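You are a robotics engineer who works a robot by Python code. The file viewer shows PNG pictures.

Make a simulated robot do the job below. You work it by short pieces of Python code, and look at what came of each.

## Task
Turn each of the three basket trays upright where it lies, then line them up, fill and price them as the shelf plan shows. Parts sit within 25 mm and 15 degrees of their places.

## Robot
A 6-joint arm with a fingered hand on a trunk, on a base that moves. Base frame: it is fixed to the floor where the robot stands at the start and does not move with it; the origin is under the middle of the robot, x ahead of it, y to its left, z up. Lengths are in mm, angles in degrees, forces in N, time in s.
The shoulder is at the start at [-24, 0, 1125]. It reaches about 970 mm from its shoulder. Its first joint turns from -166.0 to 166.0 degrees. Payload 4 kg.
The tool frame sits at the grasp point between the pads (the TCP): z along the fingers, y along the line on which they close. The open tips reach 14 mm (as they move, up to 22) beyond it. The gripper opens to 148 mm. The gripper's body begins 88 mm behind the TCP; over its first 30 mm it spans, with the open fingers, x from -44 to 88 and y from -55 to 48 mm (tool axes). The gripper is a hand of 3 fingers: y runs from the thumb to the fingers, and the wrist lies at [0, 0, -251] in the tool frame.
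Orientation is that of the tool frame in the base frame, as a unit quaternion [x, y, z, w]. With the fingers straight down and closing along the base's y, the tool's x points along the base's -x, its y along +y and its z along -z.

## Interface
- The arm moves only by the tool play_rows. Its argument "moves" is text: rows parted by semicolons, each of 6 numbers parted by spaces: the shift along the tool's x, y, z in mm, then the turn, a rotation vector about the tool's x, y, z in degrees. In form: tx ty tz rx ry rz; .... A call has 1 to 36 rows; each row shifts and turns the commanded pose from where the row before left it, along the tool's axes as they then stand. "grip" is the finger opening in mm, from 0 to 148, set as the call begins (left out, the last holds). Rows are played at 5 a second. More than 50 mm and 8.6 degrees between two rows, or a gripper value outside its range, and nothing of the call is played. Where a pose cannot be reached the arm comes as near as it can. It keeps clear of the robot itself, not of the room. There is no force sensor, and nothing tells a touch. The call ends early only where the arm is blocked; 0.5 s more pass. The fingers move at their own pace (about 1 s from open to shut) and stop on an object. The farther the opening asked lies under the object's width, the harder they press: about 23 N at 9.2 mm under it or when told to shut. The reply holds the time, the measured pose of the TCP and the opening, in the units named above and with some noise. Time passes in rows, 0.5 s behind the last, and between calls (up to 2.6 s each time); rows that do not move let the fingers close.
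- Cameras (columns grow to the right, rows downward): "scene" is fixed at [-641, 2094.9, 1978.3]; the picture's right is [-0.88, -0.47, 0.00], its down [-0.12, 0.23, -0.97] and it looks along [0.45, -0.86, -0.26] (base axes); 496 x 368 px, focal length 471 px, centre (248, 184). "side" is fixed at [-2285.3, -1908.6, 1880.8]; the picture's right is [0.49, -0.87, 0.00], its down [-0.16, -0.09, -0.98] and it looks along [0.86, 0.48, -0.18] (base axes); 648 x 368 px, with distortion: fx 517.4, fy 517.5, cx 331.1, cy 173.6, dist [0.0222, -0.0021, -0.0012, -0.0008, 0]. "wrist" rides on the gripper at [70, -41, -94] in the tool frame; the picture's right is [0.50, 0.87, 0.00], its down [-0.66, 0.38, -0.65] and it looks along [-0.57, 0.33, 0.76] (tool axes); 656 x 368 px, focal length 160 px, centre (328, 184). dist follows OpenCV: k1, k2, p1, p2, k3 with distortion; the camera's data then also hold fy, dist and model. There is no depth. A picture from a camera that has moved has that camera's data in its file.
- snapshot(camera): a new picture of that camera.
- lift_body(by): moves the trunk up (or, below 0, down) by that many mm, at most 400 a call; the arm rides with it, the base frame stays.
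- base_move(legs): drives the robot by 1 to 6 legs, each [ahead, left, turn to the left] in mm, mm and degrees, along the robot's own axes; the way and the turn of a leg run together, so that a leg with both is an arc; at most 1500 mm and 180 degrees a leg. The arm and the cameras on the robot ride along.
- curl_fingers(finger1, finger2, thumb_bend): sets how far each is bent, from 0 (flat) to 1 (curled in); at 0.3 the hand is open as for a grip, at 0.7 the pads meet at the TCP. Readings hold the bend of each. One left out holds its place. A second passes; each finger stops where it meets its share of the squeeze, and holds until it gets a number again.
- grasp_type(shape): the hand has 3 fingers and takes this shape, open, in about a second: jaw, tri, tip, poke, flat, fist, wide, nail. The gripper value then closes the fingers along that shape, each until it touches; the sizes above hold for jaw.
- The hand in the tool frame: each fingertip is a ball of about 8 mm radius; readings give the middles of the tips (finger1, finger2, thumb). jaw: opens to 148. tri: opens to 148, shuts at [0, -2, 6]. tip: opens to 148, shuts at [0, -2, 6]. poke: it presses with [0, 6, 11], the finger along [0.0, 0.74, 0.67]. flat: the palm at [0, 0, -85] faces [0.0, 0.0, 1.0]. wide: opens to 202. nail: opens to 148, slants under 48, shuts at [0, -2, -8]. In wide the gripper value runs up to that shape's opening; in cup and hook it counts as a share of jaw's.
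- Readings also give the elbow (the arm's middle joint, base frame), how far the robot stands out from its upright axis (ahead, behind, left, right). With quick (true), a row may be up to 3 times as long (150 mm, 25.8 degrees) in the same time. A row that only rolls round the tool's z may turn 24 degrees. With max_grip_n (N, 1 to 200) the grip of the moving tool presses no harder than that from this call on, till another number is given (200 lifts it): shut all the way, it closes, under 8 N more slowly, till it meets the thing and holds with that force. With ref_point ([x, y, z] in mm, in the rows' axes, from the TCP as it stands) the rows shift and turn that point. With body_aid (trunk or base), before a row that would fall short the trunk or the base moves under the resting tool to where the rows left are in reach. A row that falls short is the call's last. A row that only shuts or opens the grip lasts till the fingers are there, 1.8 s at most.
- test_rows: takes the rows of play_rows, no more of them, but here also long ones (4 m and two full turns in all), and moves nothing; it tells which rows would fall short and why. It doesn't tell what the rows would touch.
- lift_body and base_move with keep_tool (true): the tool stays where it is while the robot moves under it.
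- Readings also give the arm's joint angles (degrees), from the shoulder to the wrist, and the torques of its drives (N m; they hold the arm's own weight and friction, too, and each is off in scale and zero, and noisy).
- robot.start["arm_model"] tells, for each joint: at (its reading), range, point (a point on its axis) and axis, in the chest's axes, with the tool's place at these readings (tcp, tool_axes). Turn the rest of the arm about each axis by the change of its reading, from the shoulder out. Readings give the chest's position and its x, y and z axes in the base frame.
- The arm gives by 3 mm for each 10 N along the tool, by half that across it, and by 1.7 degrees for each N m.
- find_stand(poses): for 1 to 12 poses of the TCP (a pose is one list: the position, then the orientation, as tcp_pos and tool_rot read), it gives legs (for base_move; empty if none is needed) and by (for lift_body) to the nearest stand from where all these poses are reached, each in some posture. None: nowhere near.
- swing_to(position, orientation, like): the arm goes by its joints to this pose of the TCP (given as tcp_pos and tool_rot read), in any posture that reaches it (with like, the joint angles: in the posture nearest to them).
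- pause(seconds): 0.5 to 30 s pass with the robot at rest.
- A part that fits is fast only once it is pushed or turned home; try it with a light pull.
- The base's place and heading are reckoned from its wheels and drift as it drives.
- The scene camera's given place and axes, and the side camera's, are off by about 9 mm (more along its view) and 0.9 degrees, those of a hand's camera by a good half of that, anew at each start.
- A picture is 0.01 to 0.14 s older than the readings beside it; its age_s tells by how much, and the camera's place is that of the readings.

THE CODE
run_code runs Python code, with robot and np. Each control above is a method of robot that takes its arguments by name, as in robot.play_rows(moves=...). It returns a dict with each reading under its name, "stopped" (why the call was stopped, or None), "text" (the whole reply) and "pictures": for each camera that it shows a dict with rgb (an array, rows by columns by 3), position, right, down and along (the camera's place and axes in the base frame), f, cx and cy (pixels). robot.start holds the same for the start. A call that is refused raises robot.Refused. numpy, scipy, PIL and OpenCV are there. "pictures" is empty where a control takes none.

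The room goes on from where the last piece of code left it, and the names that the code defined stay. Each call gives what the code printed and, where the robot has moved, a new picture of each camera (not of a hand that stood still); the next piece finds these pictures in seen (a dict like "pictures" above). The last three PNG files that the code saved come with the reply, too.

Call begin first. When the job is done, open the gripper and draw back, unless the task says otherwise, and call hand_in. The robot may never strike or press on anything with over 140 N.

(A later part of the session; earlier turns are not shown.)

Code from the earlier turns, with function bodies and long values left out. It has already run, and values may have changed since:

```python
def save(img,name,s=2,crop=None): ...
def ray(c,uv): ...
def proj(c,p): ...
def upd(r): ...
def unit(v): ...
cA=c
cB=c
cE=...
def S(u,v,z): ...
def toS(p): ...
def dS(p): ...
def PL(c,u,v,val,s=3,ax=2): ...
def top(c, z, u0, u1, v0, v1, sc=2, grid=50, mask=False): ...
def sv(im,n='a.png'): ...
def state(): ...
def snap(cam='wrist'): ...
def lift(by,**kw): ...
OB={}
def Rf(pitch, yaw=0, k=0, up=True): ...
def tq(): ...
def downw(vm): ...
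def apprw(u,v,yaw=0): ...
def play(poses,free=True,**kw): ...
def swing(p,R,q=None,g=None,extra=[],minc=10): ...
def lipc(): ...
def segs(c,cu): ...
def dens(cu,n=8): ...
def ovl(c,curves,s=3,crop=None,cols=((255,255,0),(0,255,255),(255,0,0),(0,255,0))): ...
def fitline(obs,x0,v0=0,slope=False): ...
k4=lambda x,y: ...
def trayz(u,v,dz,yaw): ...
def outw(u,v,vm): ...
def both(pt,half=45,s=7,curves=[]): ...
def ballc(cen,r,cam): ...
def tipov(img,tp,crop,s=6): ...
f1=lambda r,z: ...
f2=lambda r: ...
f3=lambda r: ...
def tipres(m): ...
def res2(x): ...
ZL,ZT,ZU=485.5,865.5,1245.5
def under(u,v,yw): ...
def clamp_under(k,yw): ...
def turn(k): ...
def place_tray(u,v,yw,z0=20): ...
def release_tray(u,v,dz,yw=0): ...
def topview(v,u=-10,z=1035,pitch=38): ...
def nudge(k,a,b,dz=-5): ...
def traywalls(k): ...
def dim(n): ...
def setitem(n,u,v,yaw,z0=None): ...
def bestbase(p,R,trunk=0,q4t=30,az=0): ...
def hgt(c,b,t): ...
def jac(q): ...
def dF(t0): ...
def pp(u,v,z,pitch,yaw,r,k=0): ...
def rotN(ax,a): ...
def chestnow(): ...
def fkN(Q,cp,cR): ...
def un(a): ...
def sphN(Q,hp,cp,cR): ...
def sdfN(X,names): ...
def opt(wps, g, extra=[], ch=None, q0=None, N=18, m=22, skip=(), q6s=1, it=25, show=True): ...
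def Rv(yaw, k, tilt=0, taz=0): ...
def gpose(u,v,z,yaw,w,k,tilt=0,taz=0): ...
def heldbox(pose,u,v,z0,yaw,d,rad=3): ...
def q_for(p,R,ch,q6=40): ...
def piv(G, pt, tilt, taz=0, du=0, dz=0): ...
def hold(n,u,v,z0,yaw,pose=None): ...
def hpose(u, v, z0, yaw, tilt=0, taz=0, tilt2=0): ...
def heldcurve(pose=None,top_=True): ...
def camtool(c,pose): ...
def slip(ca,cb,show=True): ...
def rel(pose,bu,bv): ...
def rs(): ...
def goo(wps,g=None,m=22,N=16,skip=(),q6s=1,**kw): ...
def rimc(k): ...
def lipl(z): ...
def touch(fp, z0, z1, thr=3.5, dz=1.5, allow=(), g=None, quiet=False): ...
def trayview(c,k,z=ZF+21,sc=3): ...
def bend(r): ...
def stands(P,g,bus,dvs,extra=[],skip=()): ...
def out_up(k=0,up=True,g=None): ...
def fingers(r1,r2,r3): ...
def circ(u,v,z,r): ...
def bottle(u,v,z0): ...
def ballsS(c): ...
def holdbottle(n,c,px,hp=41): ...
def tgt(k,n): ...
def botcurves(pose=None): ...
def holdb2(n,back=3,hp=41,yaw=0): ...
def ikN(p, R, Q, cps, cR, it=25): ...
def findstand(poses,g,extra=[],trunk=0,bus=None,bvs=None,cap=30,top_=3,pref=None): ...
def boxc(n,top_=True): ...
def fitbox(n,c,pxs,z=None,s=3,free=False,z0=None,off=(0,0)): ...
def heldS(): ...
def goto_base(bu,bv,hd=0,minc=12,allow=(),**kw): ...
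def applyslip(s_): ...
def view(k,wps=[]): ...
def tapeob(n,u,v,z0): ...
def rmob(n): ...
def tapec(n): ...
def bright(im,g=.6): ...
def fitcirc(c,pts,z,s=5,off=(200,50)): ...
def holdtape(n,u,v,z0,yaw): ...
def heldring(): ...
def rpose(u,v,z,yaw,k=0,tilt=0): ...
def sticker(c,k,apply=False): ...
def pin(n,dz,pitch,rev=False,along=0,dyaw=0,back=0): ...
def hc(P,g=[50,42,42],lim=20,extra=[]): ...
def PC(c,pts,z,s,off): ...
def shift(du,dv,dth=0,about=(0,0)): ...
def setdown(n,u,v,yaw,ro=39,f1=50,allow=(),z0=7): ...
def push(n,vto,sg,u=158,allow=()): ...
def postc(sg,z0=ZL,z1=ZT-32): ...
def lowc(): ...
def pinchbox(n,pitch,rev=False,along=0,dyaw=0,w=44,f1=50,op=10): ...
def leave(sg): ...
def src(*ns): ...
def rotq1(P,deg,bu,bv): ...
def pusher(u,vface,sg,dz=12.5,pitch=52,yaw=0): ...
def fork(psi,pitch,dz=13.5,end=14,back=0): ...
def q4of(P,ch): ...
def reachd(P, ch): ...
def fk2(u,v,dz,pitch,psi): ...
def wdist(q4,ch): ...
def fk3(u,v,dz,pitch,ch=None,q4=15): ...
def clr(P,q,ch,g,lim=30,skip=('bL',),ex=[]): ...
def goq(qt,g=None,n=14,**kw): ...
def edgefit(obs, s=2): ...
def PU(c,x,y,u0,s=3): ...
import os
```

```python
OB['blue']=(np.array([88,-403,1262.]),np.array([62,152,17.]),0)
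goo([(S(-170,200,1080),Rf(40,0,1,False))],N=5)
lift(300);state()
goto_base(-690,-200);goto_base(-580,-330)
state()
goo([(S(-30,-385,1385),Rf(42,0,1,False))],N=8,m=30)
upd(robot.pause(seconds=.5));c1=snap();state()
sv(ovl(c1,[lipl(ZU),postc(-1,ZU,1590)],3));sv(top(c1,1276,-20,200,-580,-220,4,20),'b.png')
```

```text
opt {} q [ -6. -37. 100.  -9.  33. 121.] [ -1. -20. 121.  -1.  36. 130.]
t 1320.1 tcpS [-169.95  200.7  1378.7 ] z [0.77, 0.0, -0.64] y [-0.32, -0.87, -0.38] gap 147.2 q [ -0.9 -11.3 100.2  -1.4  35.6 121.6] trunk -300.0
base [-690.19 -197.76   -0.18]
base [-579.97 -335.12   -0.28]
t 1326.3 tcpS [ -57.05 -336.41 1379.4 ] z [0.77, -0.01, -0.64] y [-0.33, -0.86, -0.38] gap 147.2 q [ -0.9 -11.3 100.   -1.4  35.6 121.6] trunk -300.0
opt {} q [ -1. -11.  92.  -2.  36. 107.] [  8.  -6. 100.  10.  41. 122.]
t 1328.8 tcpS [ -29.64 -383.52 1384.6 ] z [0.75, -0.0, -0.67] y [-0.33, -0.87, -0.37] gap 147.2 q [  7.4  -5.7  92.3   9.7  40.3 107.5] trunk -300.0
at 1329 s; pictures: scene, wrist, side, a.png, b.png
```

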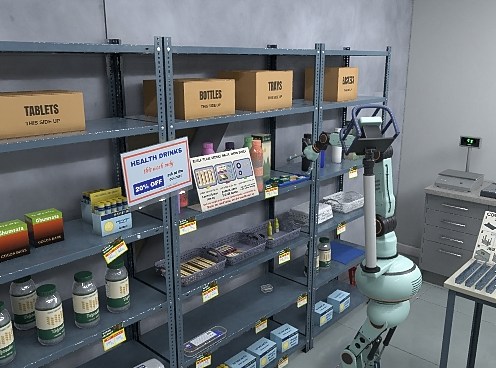

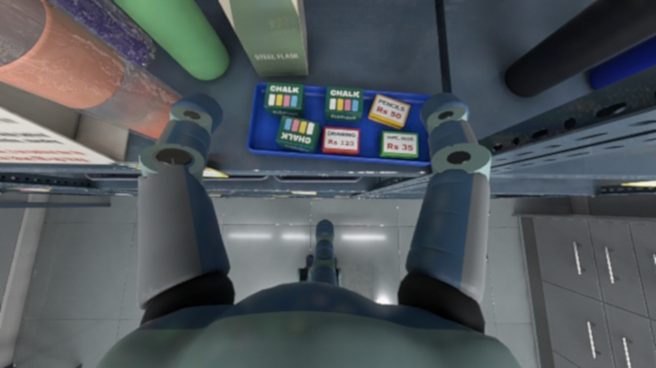

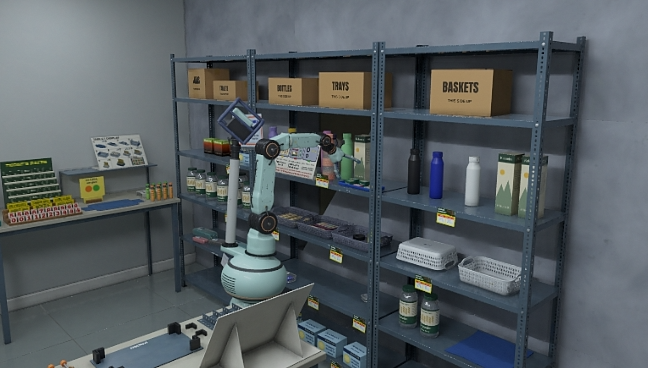

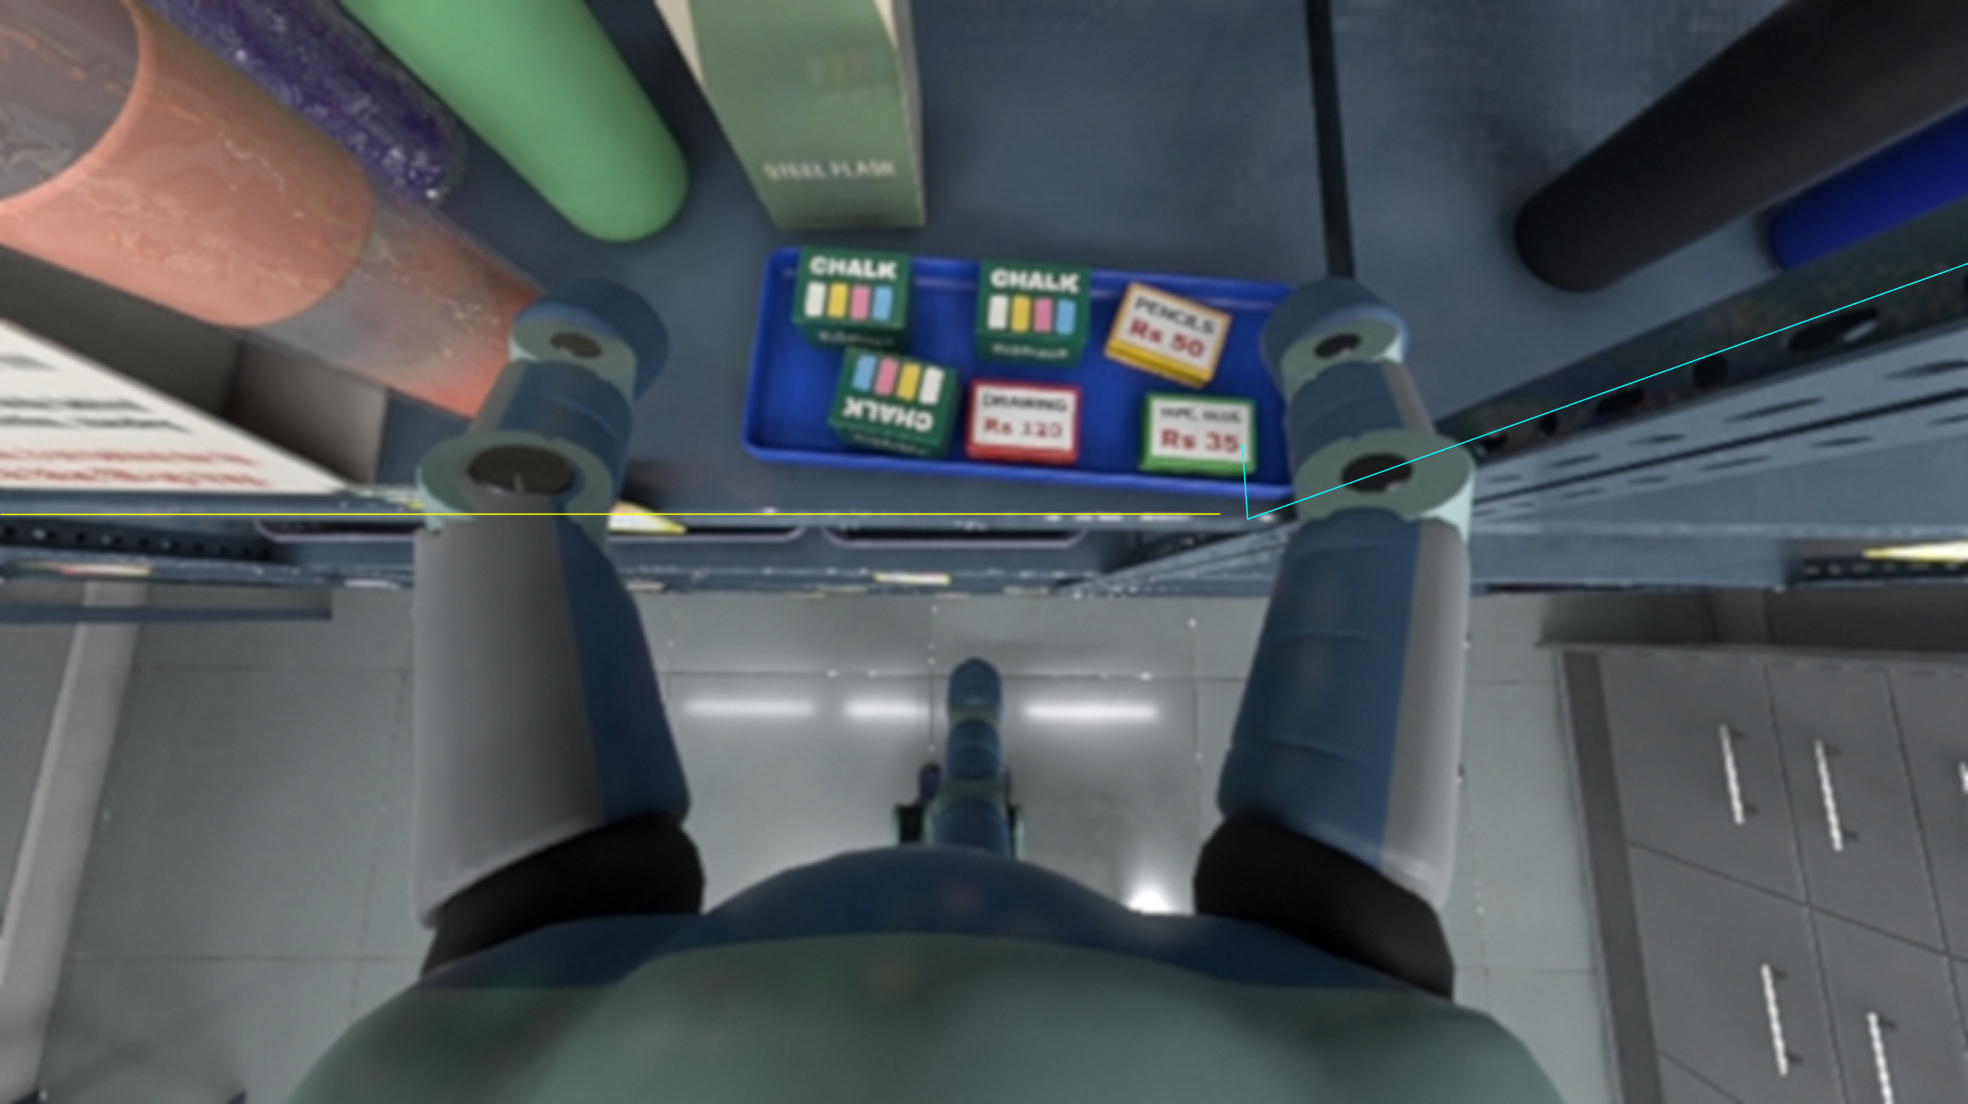

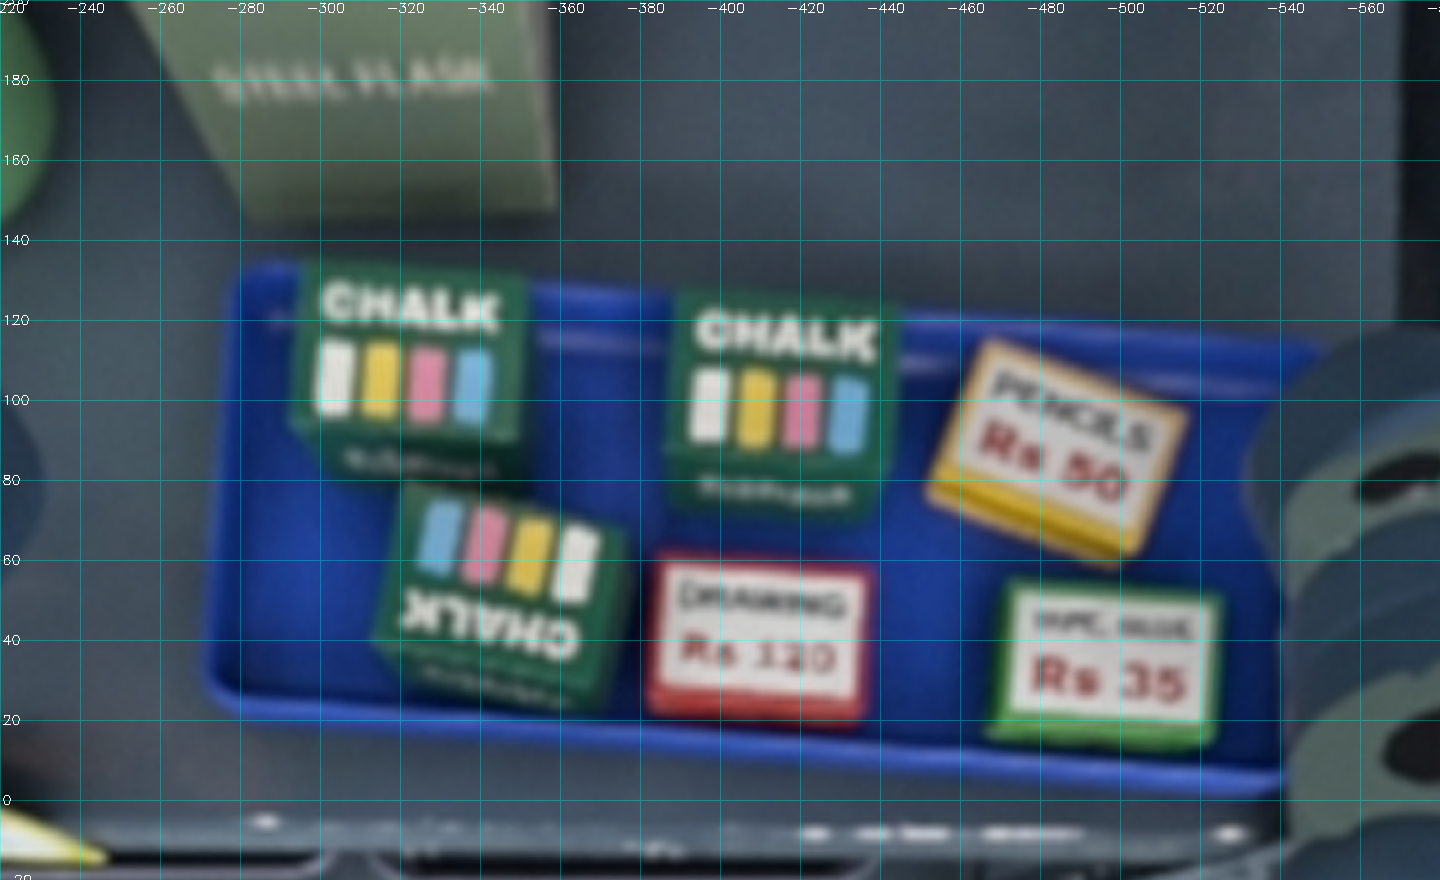

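```python
P_=PC(c1,[(1317,10),(1327,140),(1340,270)],ZU,3,(0,0));print(P_)
print(PC(c1,[(770,514),(1055,517),(1170,518),(1268,517)],ZU-1,3,(0,0)))
print(PC(c1,[(778,228),(925,225)],ZU,3,(0,0)))
shift(-1,P_[:,1].mean()+576)
OB['blue']=(np.array([82,-403,1262.]),np.array([70,152,17.]),0)
VW=[]
for (u,v,z,p,y) in ((35,-345,1350,42,0),(30,-420,1350,42,-5),(10,-400,1330,10,-10)):
    goo([(S(u,v,z),Rf(p,y,1,False))],g=110,N=6,m=15);upd(robot.pause(seconds=.5));VW.append(snap());state()
for i,n in enumerate('abc'): save(VW[i],n+'.png',5,(150,20,540,240))
```

```text
[[ 327.15 -603.17]
 [ 233.26 -600.92]
 [ 146.39 -600.62]]
[[  -0.01 -272.51]
 [  -1.75 -429.34]
 [  -2.34 -492.87]
 [  -1.79 -547.21]]
[[ 172.55 -268.26]
 [ 174.83 -355.36]]
opt {} q [  4.  -6.  87.   7.  36. 107.] [  8.   4.  92.  10.  40. 112.]
t 1330.9 tcpS [  34.65 -345.14 1352.1 ] z [0.74, -0.0, -0.67] y [-0.34, -0.87, -0.37] gap 109.5 q [  4.3   3.9  86.1   6.6  37.  111.8] trunk -300.0
opt {} q [  4.   4.  86.   6.  36. 106.] [ 12.   4.  87.  11.  37. 112.]
t 1332.9 tcpS [  27.9  -420.54 1348.  ] z [0.74, -0.06, -0.67] y [-0.41, -0.83, -0.37] gap 109.5 q [ 12.9   4.7  85.8  12.4  37.2 105.4] trunk -300.0
opt {'bU': '8 tip2@4.5', 'blue': '-1 tip2@5.0'} q [  7.  -4.  86.   5. -22. 106.] [ 13.   4. 120.  12.  37. 116.]
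Traceback (most recent call last):
  File "code258", line 8, in <module>
    goo([(S(u,v,z),Rf(p,y,1,False))],g=110,N=6,m=15);upd(robot.pause(seconds=.5));VW.append(snap());state()
    ~~~^^^^^^^^^^^^^^^^^^^^^^^^^^^^^^^^^^^^^^^^^^^^^
  File "code106", line 8, in goo
    return go(w,g=g,extra=ex,**kw)
  File "code32", line 13, in go
    if (not ok or bad) and not force: raise RuntimeError('path refused %s'%bad)
                                      ^^^^^^^^^^^^^^^^^^^^^^^^^^^^^^^^^^^^^^^^^
RuntimeError: path refused {'blue': (np.float64(-1.0477099372242549), 'tip2', 7)}
at 1333 s; pictures: scene, wrist, side
```

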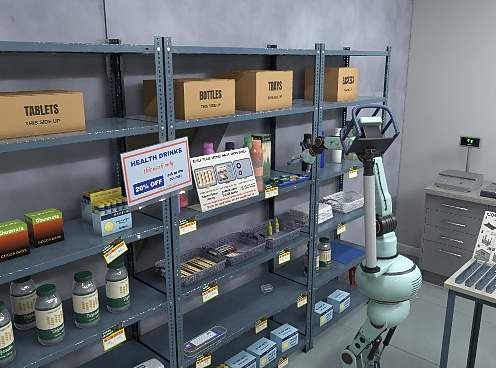

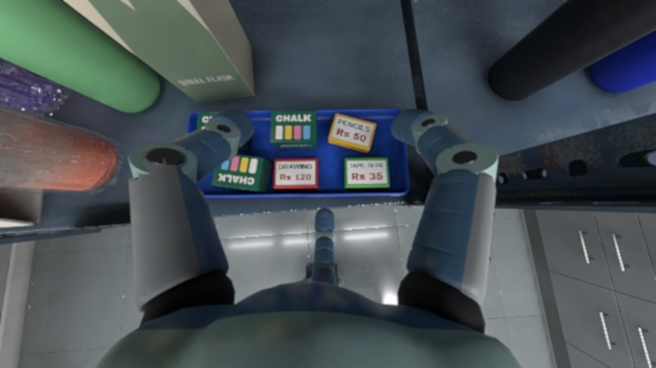

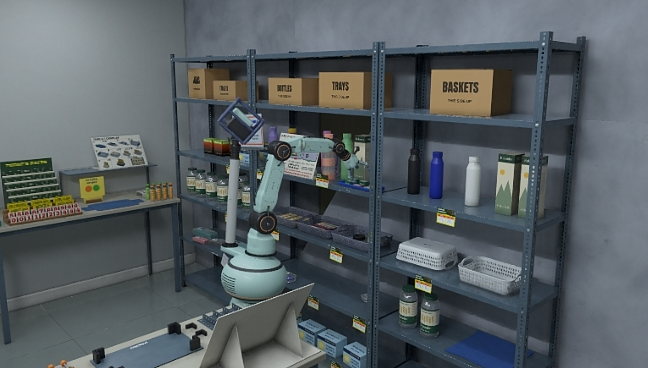

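```python
for i,n in enumerate('ab'): save(VW[i],n+'.png',8,(190,85,430,205))
save(c1,'c.png',8,(240,70,440,170))
```

```text
at 1333 s; pictures: a.png, b.png, c.png
```

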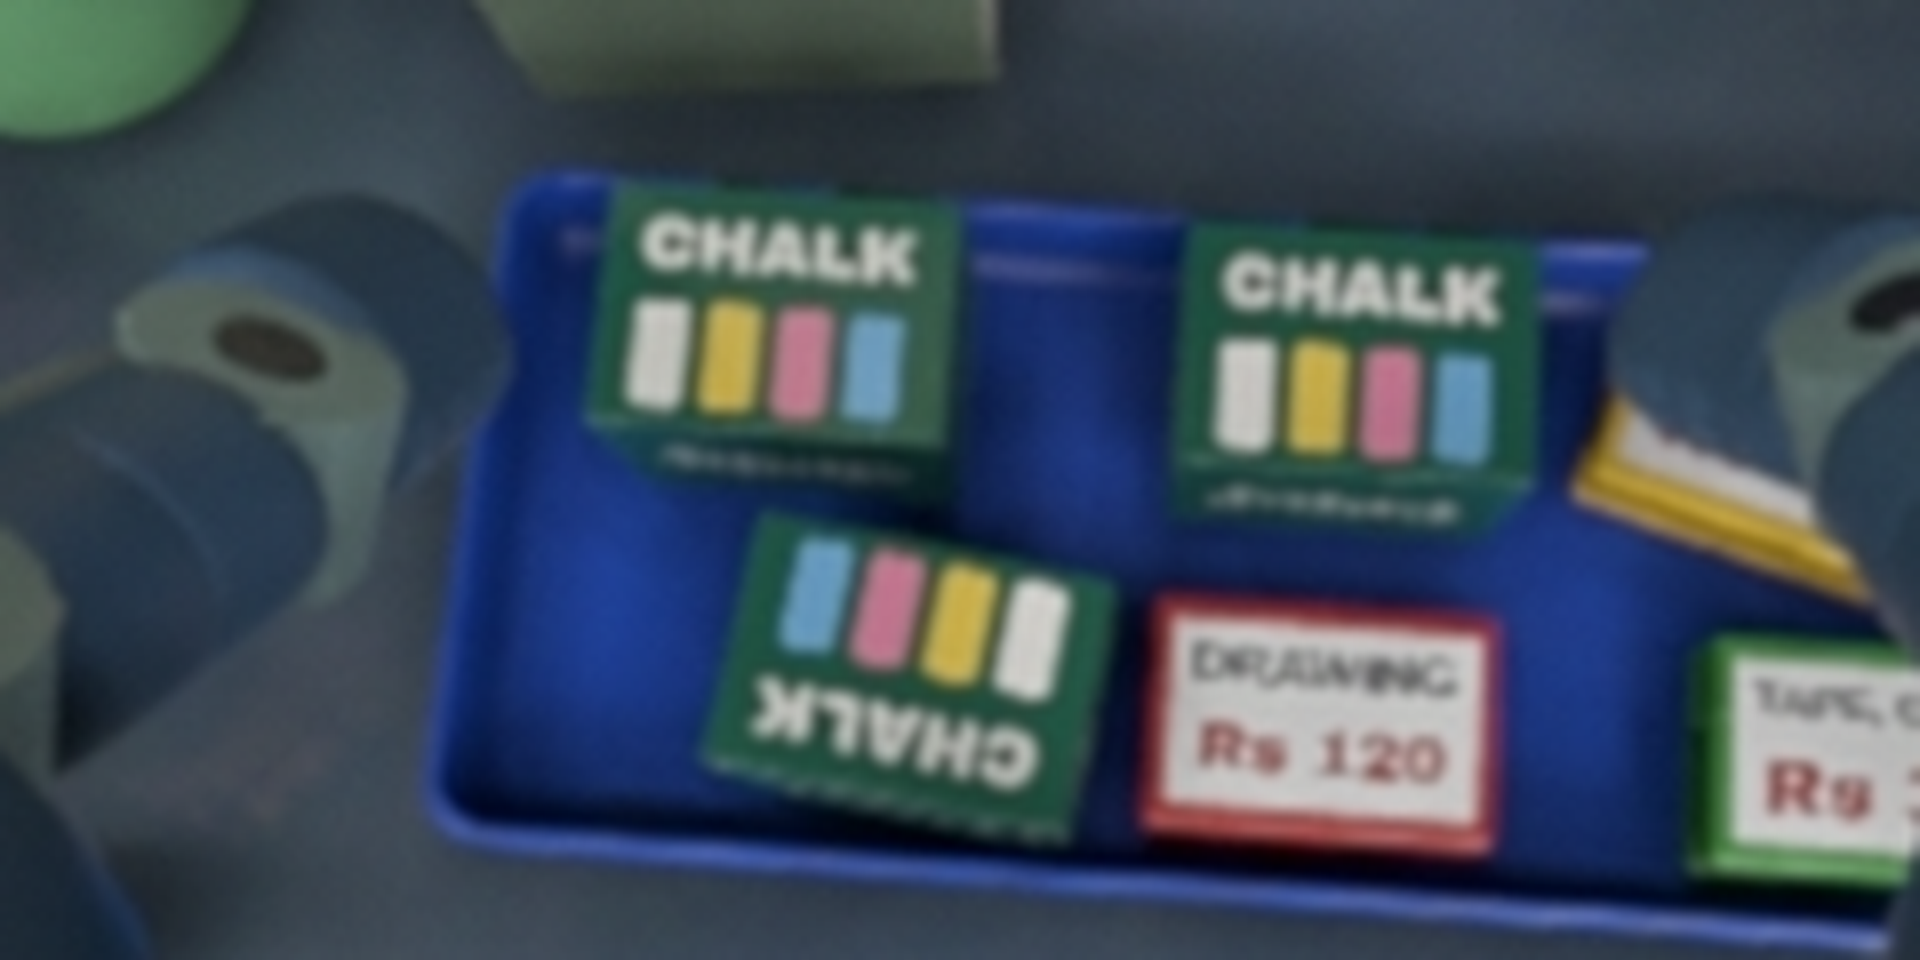

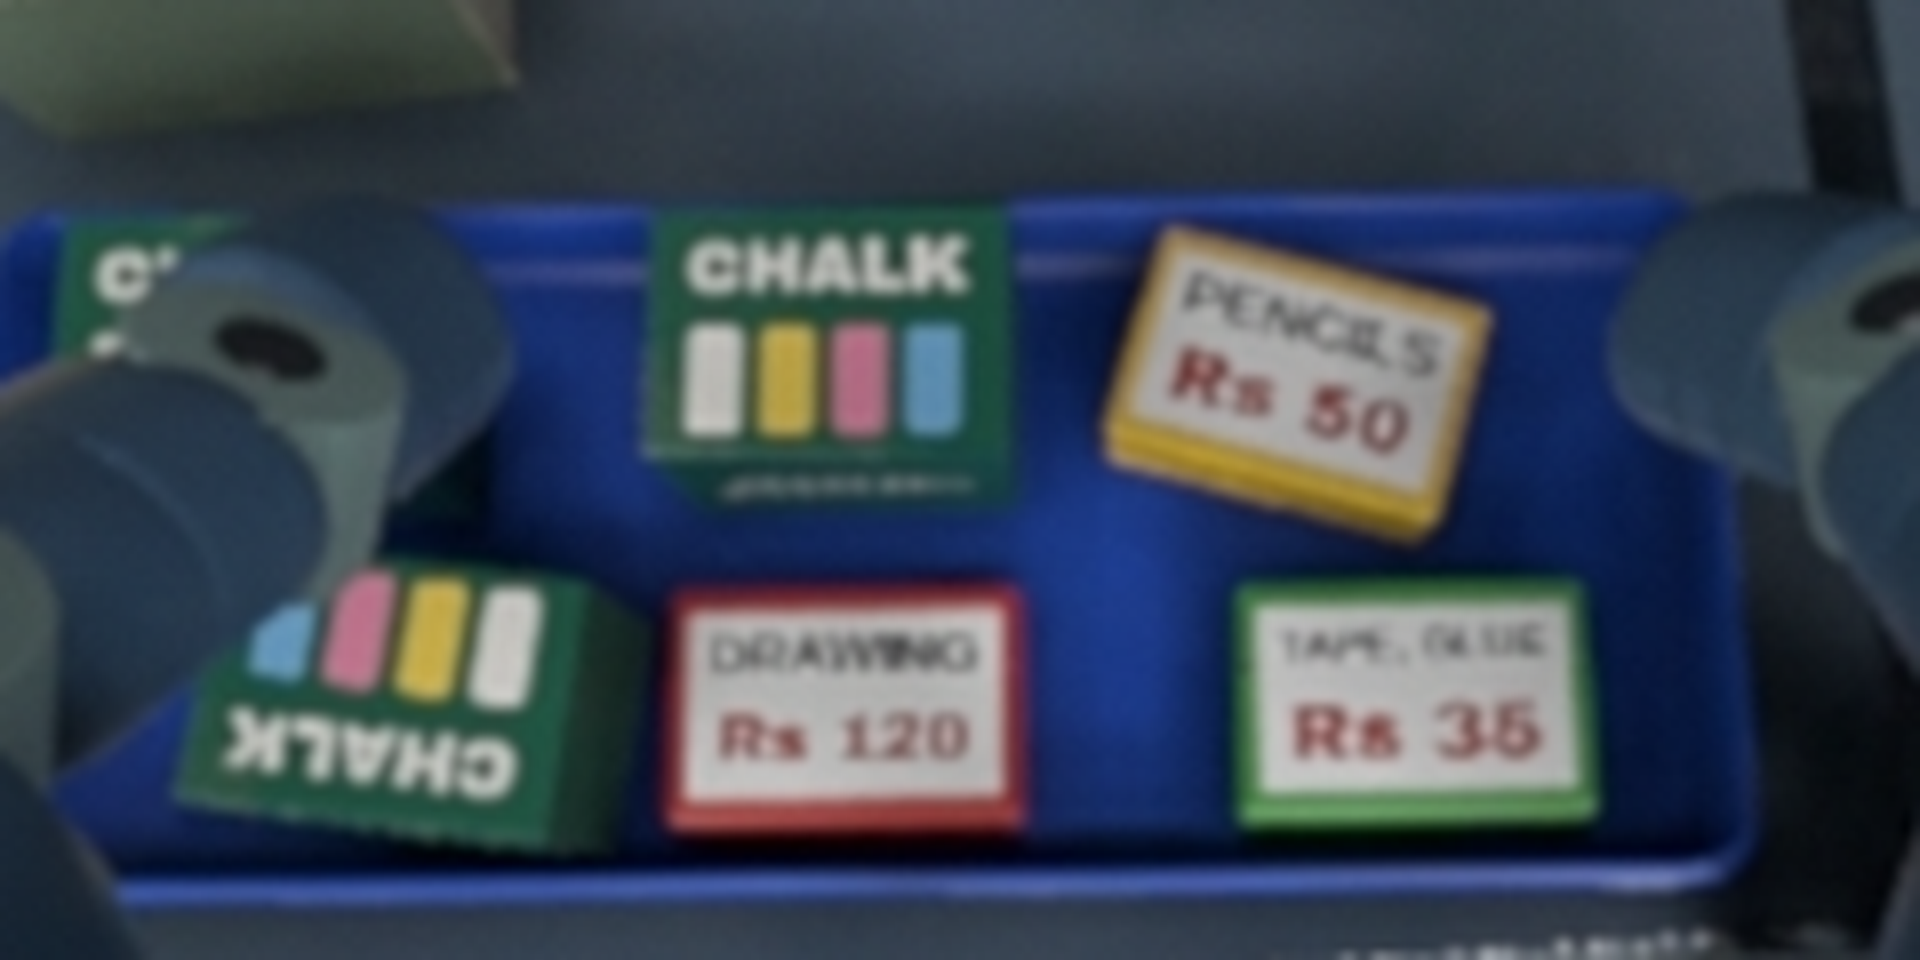

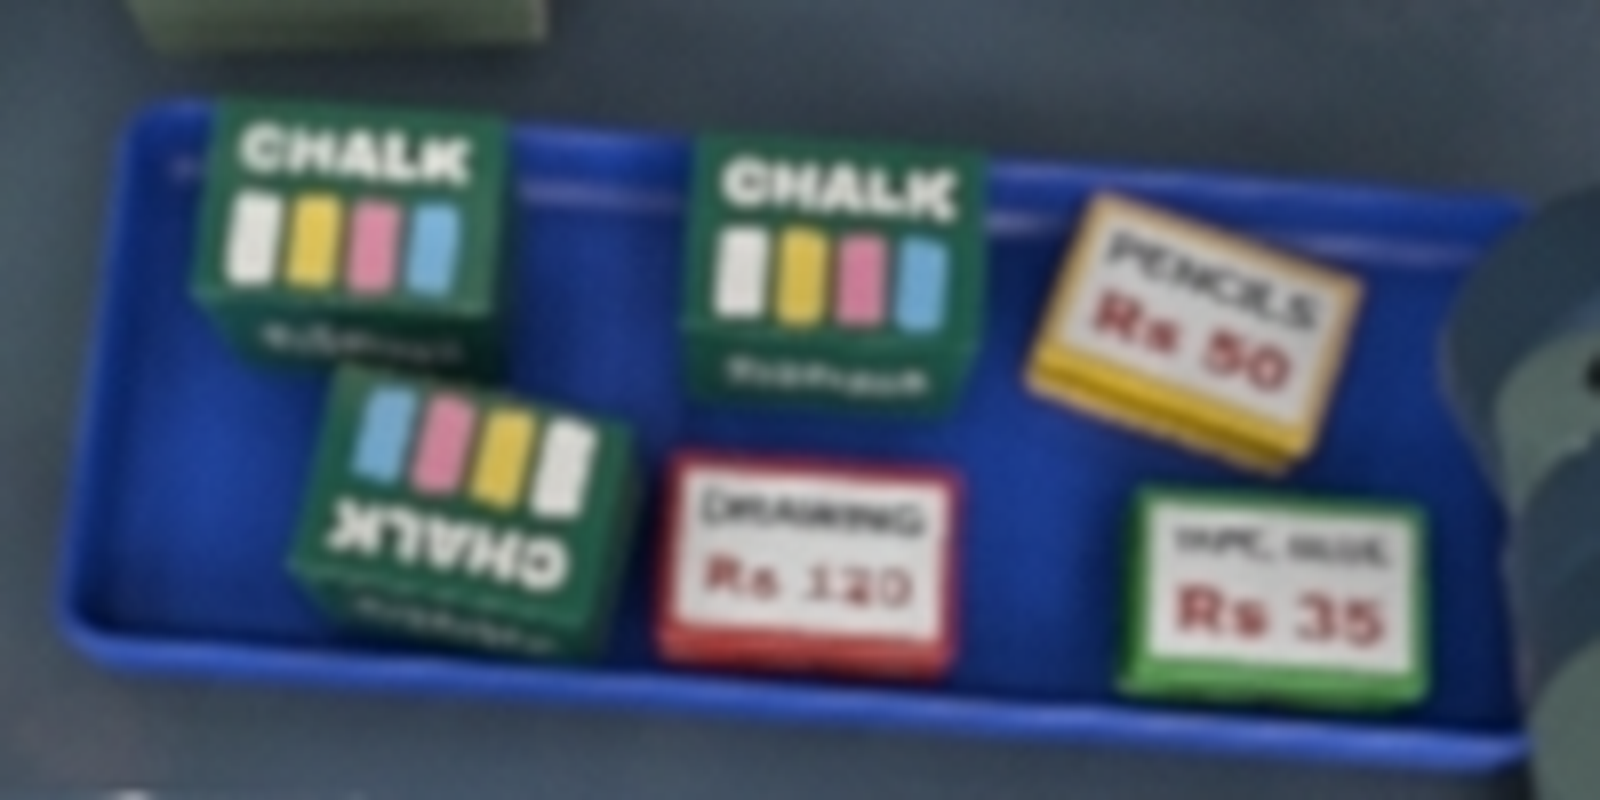

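```python
def tri(obs):
    A=np.zeros((3,3));b=np.zeros(3)
    for c,px in obs:
        o,d=ray(c,np.array(px,float));d=unit(d);M=np.eye(3)-np.outer(d,d);A+=M;b+=M@o
    X=np.linalg.solve(A,b);return toS(X).round(1),[round(float(np.linalg.norm(proj(c,X)[0]-px)),1) for c,px in obs]
pa=lambda x,y:(190+x/8,85+y/8);pc=lambda x,y:(240+x/8,70+y/8)
for a,b,c_ in (((1390,403),(860,380),(862,280)),((958,625),(432,640),(502,458)),((1172,615),(692,607),(688,475)),((1470,828),(1006,797),(938,640)),((1735,657),(1255,603),(1152,508))):
    print(tri([(VW[0],pa(*a)),(VW[1],pa(*b)),(c1,pc(*c_))]))
goo([(S(-40,-400,1350),Rf(48,0,0,True)),(S(-10,-410,1335),Rf(52,0,1,True)),(S(55,-425,1318),Rf(52,0,1,True))],g=50,N=14,m=20)
upd(robot.pause(seconds=.5));c2=snap();state();sv(ovl(c2,[lipl(ZU)],3))
```

```text
(array([  93.3, -393.7, 1282.6]), [0.3, 0.3, 0.4])
(array([  58.5, -327.3, 1282. ]), [0.3, 0.3, 0.3])
(array([  65.1, -360.9, 1263.2]), [0.3, 0.3, 0.4])
(array([  29.7, -409.4, 1264.6]), [0.9, 0.3, 0.7])
(array([  57.2, -452.6, 1265.5]), [0.1, 0.2, 0.1])
opt {} q [ 13.   4.  73.  12.  37. -78.] [ 13.  14.  86.  12.  51. 106.]
t 1339.1 tcpS [  56.58 -425.56 1318.3 ] z [0.62, 0.0, -0.79] y [0.39, 0.86, 0.31] gap 50.0 q [ 13.6  14.6  72.2  12.8  51.  -78.3] trunk -300.0
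at 1339 s; pictures: scene, wrist, side, a.png
```

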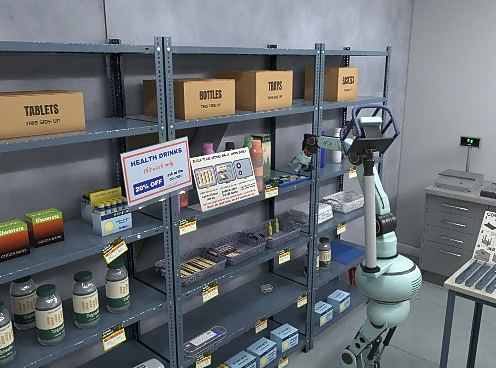

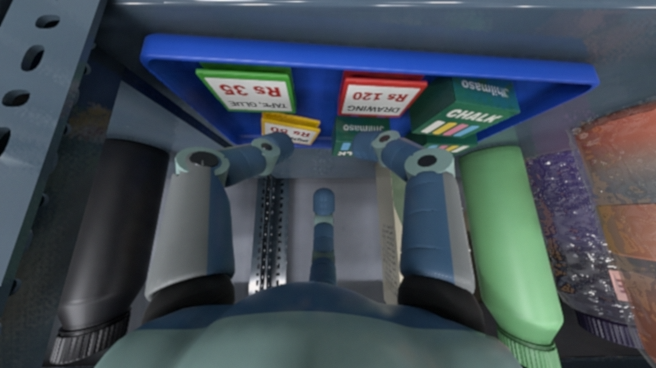

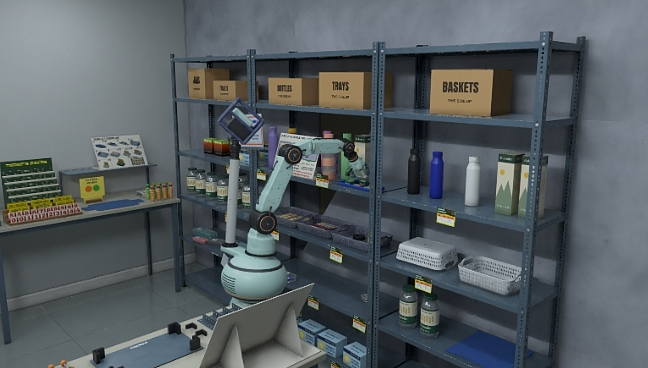

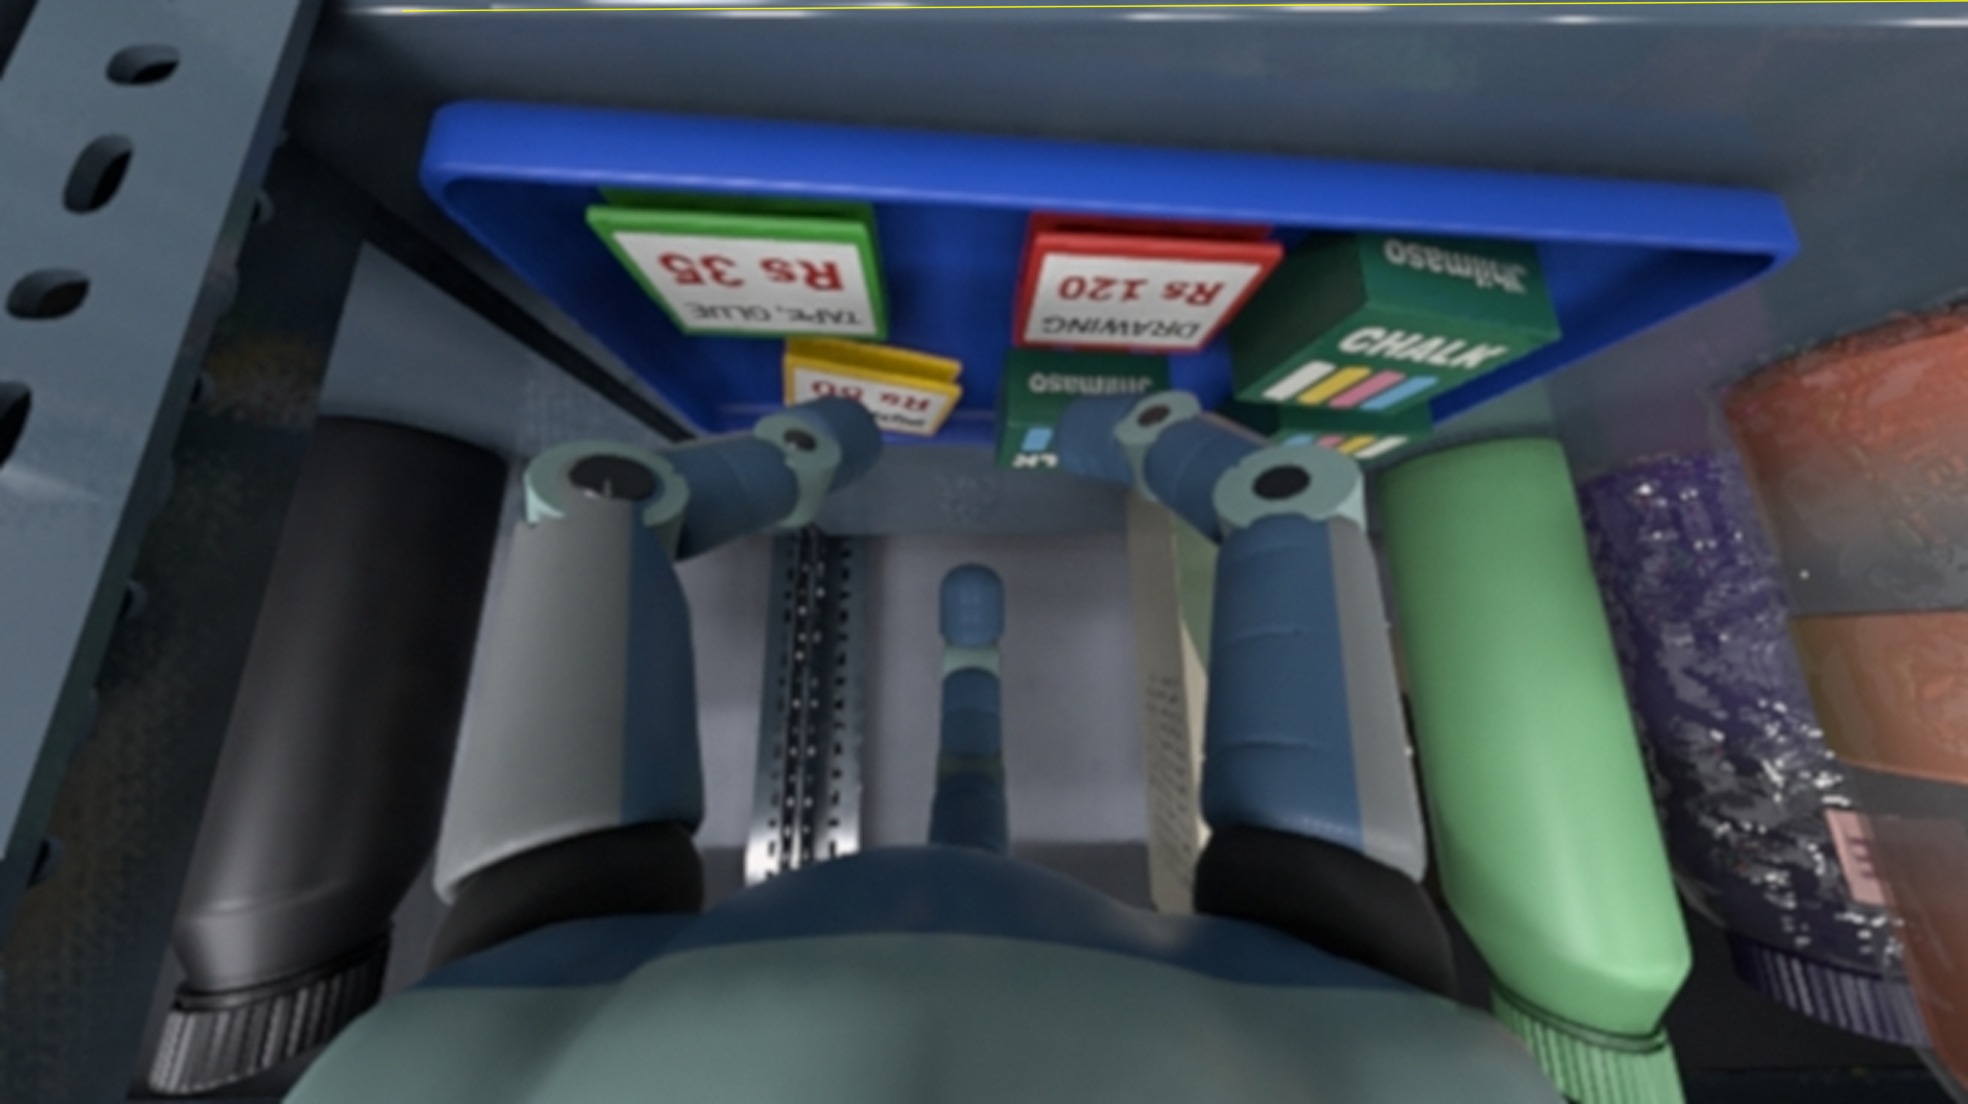

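```python
p2=lambda x,y:(x/3,y/3)
# front chalk top corners
print('front chalk')
print(tri([(VW[0],pa(703,760)),(VW[1],pa(175,797)),(c1,pc(293,568)),(c2,p2(1559,337))]))
print(tri([(VW[0],pa(1072,832)),(VW[1],pa(545,843)),(c1,pc(595,622)),(c2,p2(1370,303))]))
print(tri([(VW[0],pa(1118,580)),(VW[1],pa(590,582)),(c1,pc(635,425)),(c2,p2(1235,398))]))
print('red')
print(tri([(VW[0],pa(1142,825)),(VW[1],pa(667,822)),(c2,p2(1283,258))]))
print(tri([(VW[0],pa(1495,845)),(VW[1],pa(1027,818)),(c2,p2(1033,245))]))
print(tri([(VW[0],pa(1500,620)),(VW[1],pa(1024,587)),(c2,p2(1016,348))]))
print(tri([(VW[0],pa(1157,595)),(VW[1],pa(672,590)),(c2,p2(1200,353))]))
print('green')
print(tri([(VW[1],pa(1240,815)),(c2,p2(868,235))]),tri([(VW[1],pa(1598,812)),(c2,p2(588,218))]),tri([(VW[1],pa(1583,582)),(c2,p2(683,336))]),tri([(VW[1],pa(1238,585)),(c2,p2(887,338))]))
print('rim',tri([(VW[1],pa(1735,875)),(c2,p2(432,175))]),tri([(VW[0],pa(445,825)),(c1,pc(80,640)),(c2,p2(1790,250))]))
save(c2,'a.png',8,(180,40,430,160))
```

```text
front chalk
(array([  37.7, -289.6, 1282.5]), [0.3, 0.1, 0.4, 0.9])
(array([  26.4, -344. , 1283.3]), [0.5, 0.1, 0.9, 3.9])
(array([  64.9, -351.3, 1282.6]), [0.3, 0.3, 0.4, 1.4])
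red
(array([  29.8, -355.7, 1267.5]), [0.5, 0.5, 0.7])
(array([  25.9, -412. , 1267.4]), [0.5, 0.8, 0.9])
(array([  63., -414., 1267.]), [0.1, 1.1, 1.4])
(array([  67.6, -357.9, 1266. ]), [0.0, 0.4, 0.5])
green
(array([  23.1, -446.3, 1267.7]), [0.2, 0.3]) (array([  19.2, -502. , 1267. ]), [0.7, 1.8]) (array([  56. , -504.9, 1267.4]), [0.2, 0.4]) (array([  60.9, -449.9, 1265. ]), [0.2, 0.3])
rim (array([   7.8, -520.5, 1269.5]), [1.1, 3.6]) (array([  29.6, -244.2, 1267.1]), [0.6, 0.6, 0.7])
at 1339 s; pictures: a.png
```

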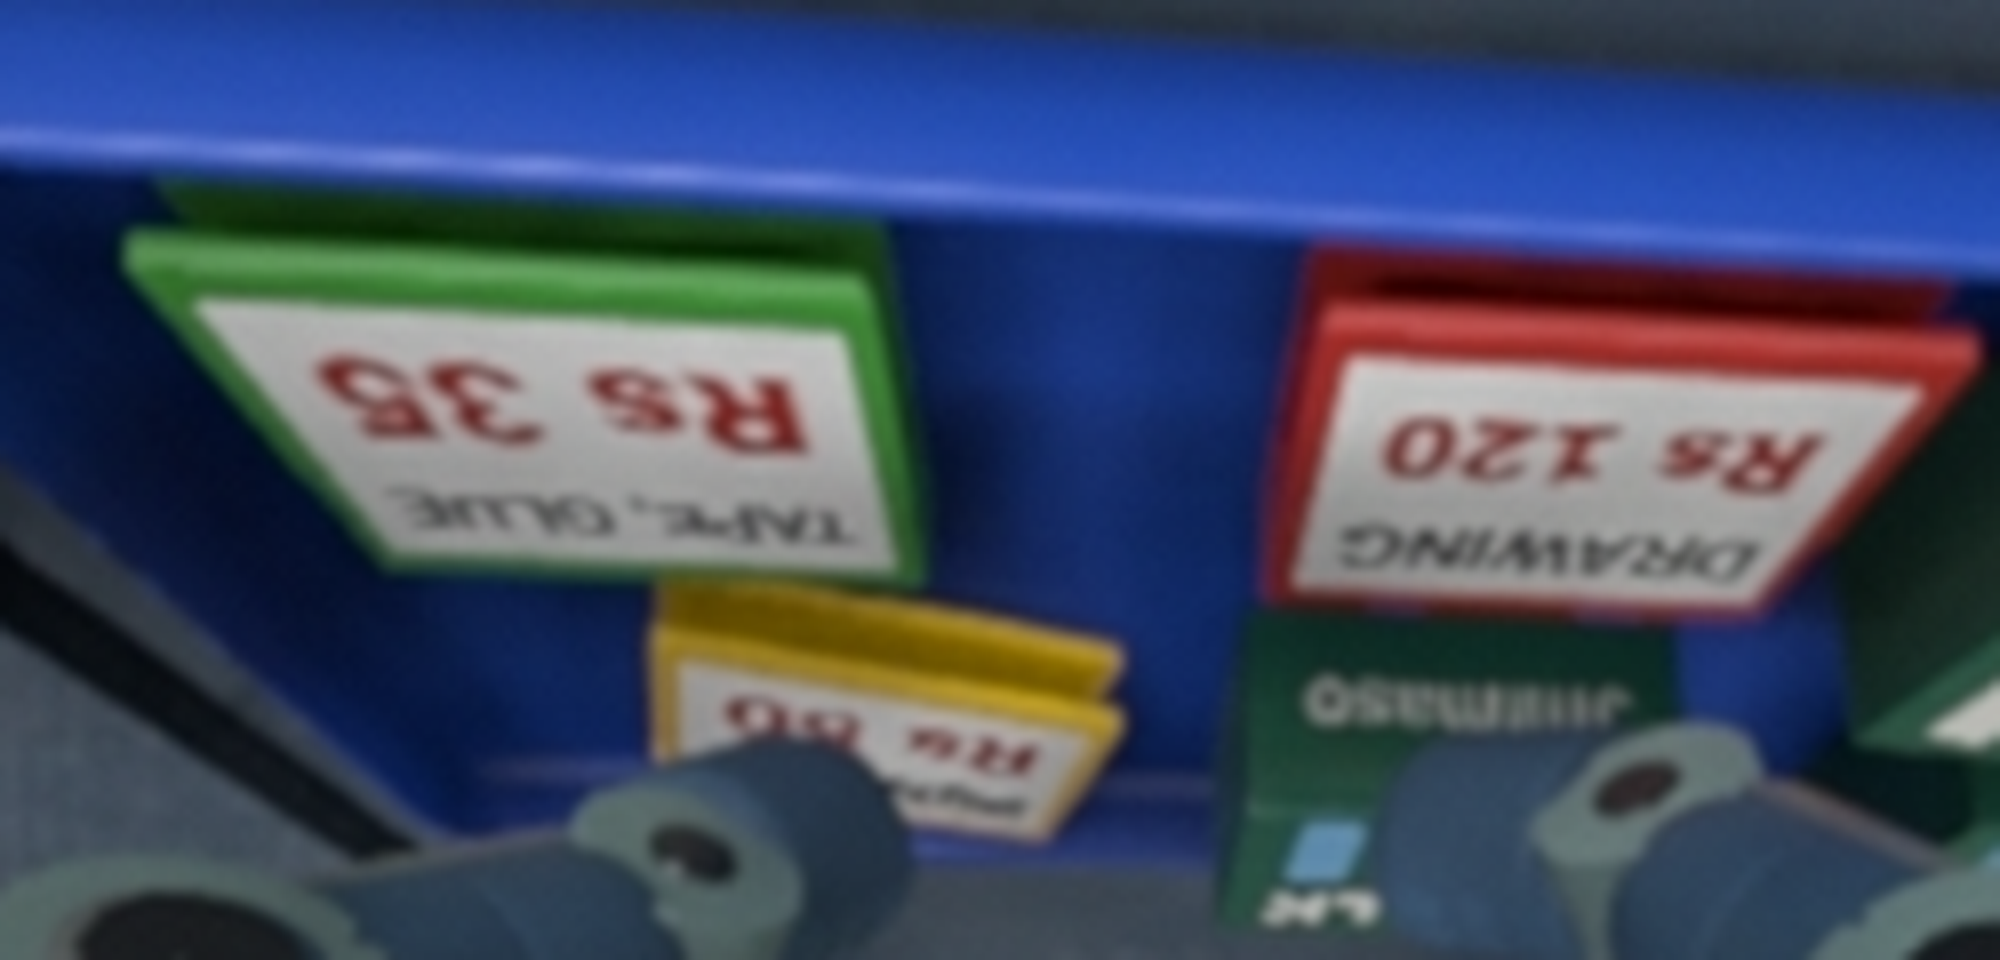

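```python
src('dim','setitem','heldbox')
ZB=1248.5
def Q(c,f,pts,z): return np.array([PL(c,*f(x,y),z,s=1)[:2] for x,y in pts])
def rectfit(P):
    P=np.array(P);c=P.mean(0);e=(P[0]-P[3]+P[1]-P[2])/2;g=(P[0]-P[1]+P[3]-P[2])/2
    y=np.degrees(np.arctan2(-g[0],g[1]));return [round(c[0],1),round(c[1],1),round(y,1)],np.linalg.norm(e).round(1),np.linalg.norm(g).round(1)
R_={}
R_['kL']=rectfit(Q(VW[0],pa,[(613,180),(967,202),(945,440),(586,420)],1282.6))
R_['kM']=rectfit(Q(VW[1],pa,[(652,205),(1010,203),(1010,455),(642,456)],1282.6))
R_['kF']=rectfit(Q(VW[0],pa,[(762,510),(1118,580),(1072,830),(703,760)],1282.6))
R_['tY']=rectfit(Q(VW[1],pa,[(1168,222),(1494,307),(1440,512),(1104,425)],1267))
R_['tR']=rectfit(Q(VW[1],pa,[(672,590),(1024,587),(1027,818),(667,822)],1267))
R_['tG']=rectfit(Q(VW[1],pa,[(1238,585),(1583,580),(1598,812),(1240,817)],1267))
print(R_)
print(Q(c1,pc,[(130,130),(62,610),(160,98),(1500,197),(120,668),(1490,772)],1268).round(1),Q(VW[1],pa,[(1738,480),(1758,830),(1640,186),(1700,888),(130,905)],1268).round(1))
```

```text
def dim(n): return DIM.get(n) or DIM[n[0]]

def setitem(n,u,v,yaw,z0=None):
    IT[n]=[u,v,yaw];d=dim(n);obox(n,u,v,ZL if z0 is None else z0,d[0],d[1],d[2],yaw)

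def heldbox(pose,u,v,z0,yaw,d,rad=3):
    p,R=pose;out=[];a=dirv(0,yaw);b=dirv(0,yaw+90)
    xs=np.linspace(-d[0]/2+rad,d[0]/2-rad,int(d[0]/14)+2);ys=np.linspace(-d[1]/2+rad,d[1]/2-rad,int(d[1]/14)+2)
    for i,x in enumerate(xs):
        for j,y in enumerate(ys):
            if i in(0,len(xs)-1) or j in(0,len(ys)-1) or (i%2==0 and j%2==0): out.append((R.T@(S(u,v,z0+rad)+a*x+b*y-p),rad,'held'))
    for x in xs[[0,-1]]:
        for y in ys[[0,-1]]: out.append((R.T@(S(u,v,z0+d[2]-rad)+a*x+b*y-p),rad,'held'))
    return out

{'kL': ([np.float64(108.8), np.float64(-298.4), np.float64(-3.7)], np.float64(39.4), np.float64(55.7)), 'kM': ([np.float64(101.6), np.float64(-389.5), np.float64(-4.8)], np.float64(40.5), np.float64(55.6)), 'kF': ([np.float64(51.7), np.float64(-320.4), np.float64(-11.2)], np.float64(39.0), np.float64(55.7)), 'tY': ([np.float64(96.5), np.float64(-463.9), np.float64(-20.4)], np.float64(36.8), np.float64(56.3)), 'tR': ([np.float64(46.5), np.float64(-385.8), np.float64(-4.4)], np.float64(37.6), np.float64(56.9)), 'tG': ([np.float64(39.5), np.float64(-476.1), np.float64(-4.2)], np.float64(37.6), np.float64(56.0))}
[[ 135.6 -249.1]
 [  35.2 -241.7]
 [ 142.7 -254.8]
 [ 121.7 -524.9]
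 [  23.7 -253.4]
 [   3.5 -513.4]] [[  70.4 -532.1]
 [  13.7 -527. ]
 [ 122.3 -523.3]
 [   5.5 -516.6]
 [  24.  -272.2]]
at 1339 s; pictures: none, as the robot has not moved
```

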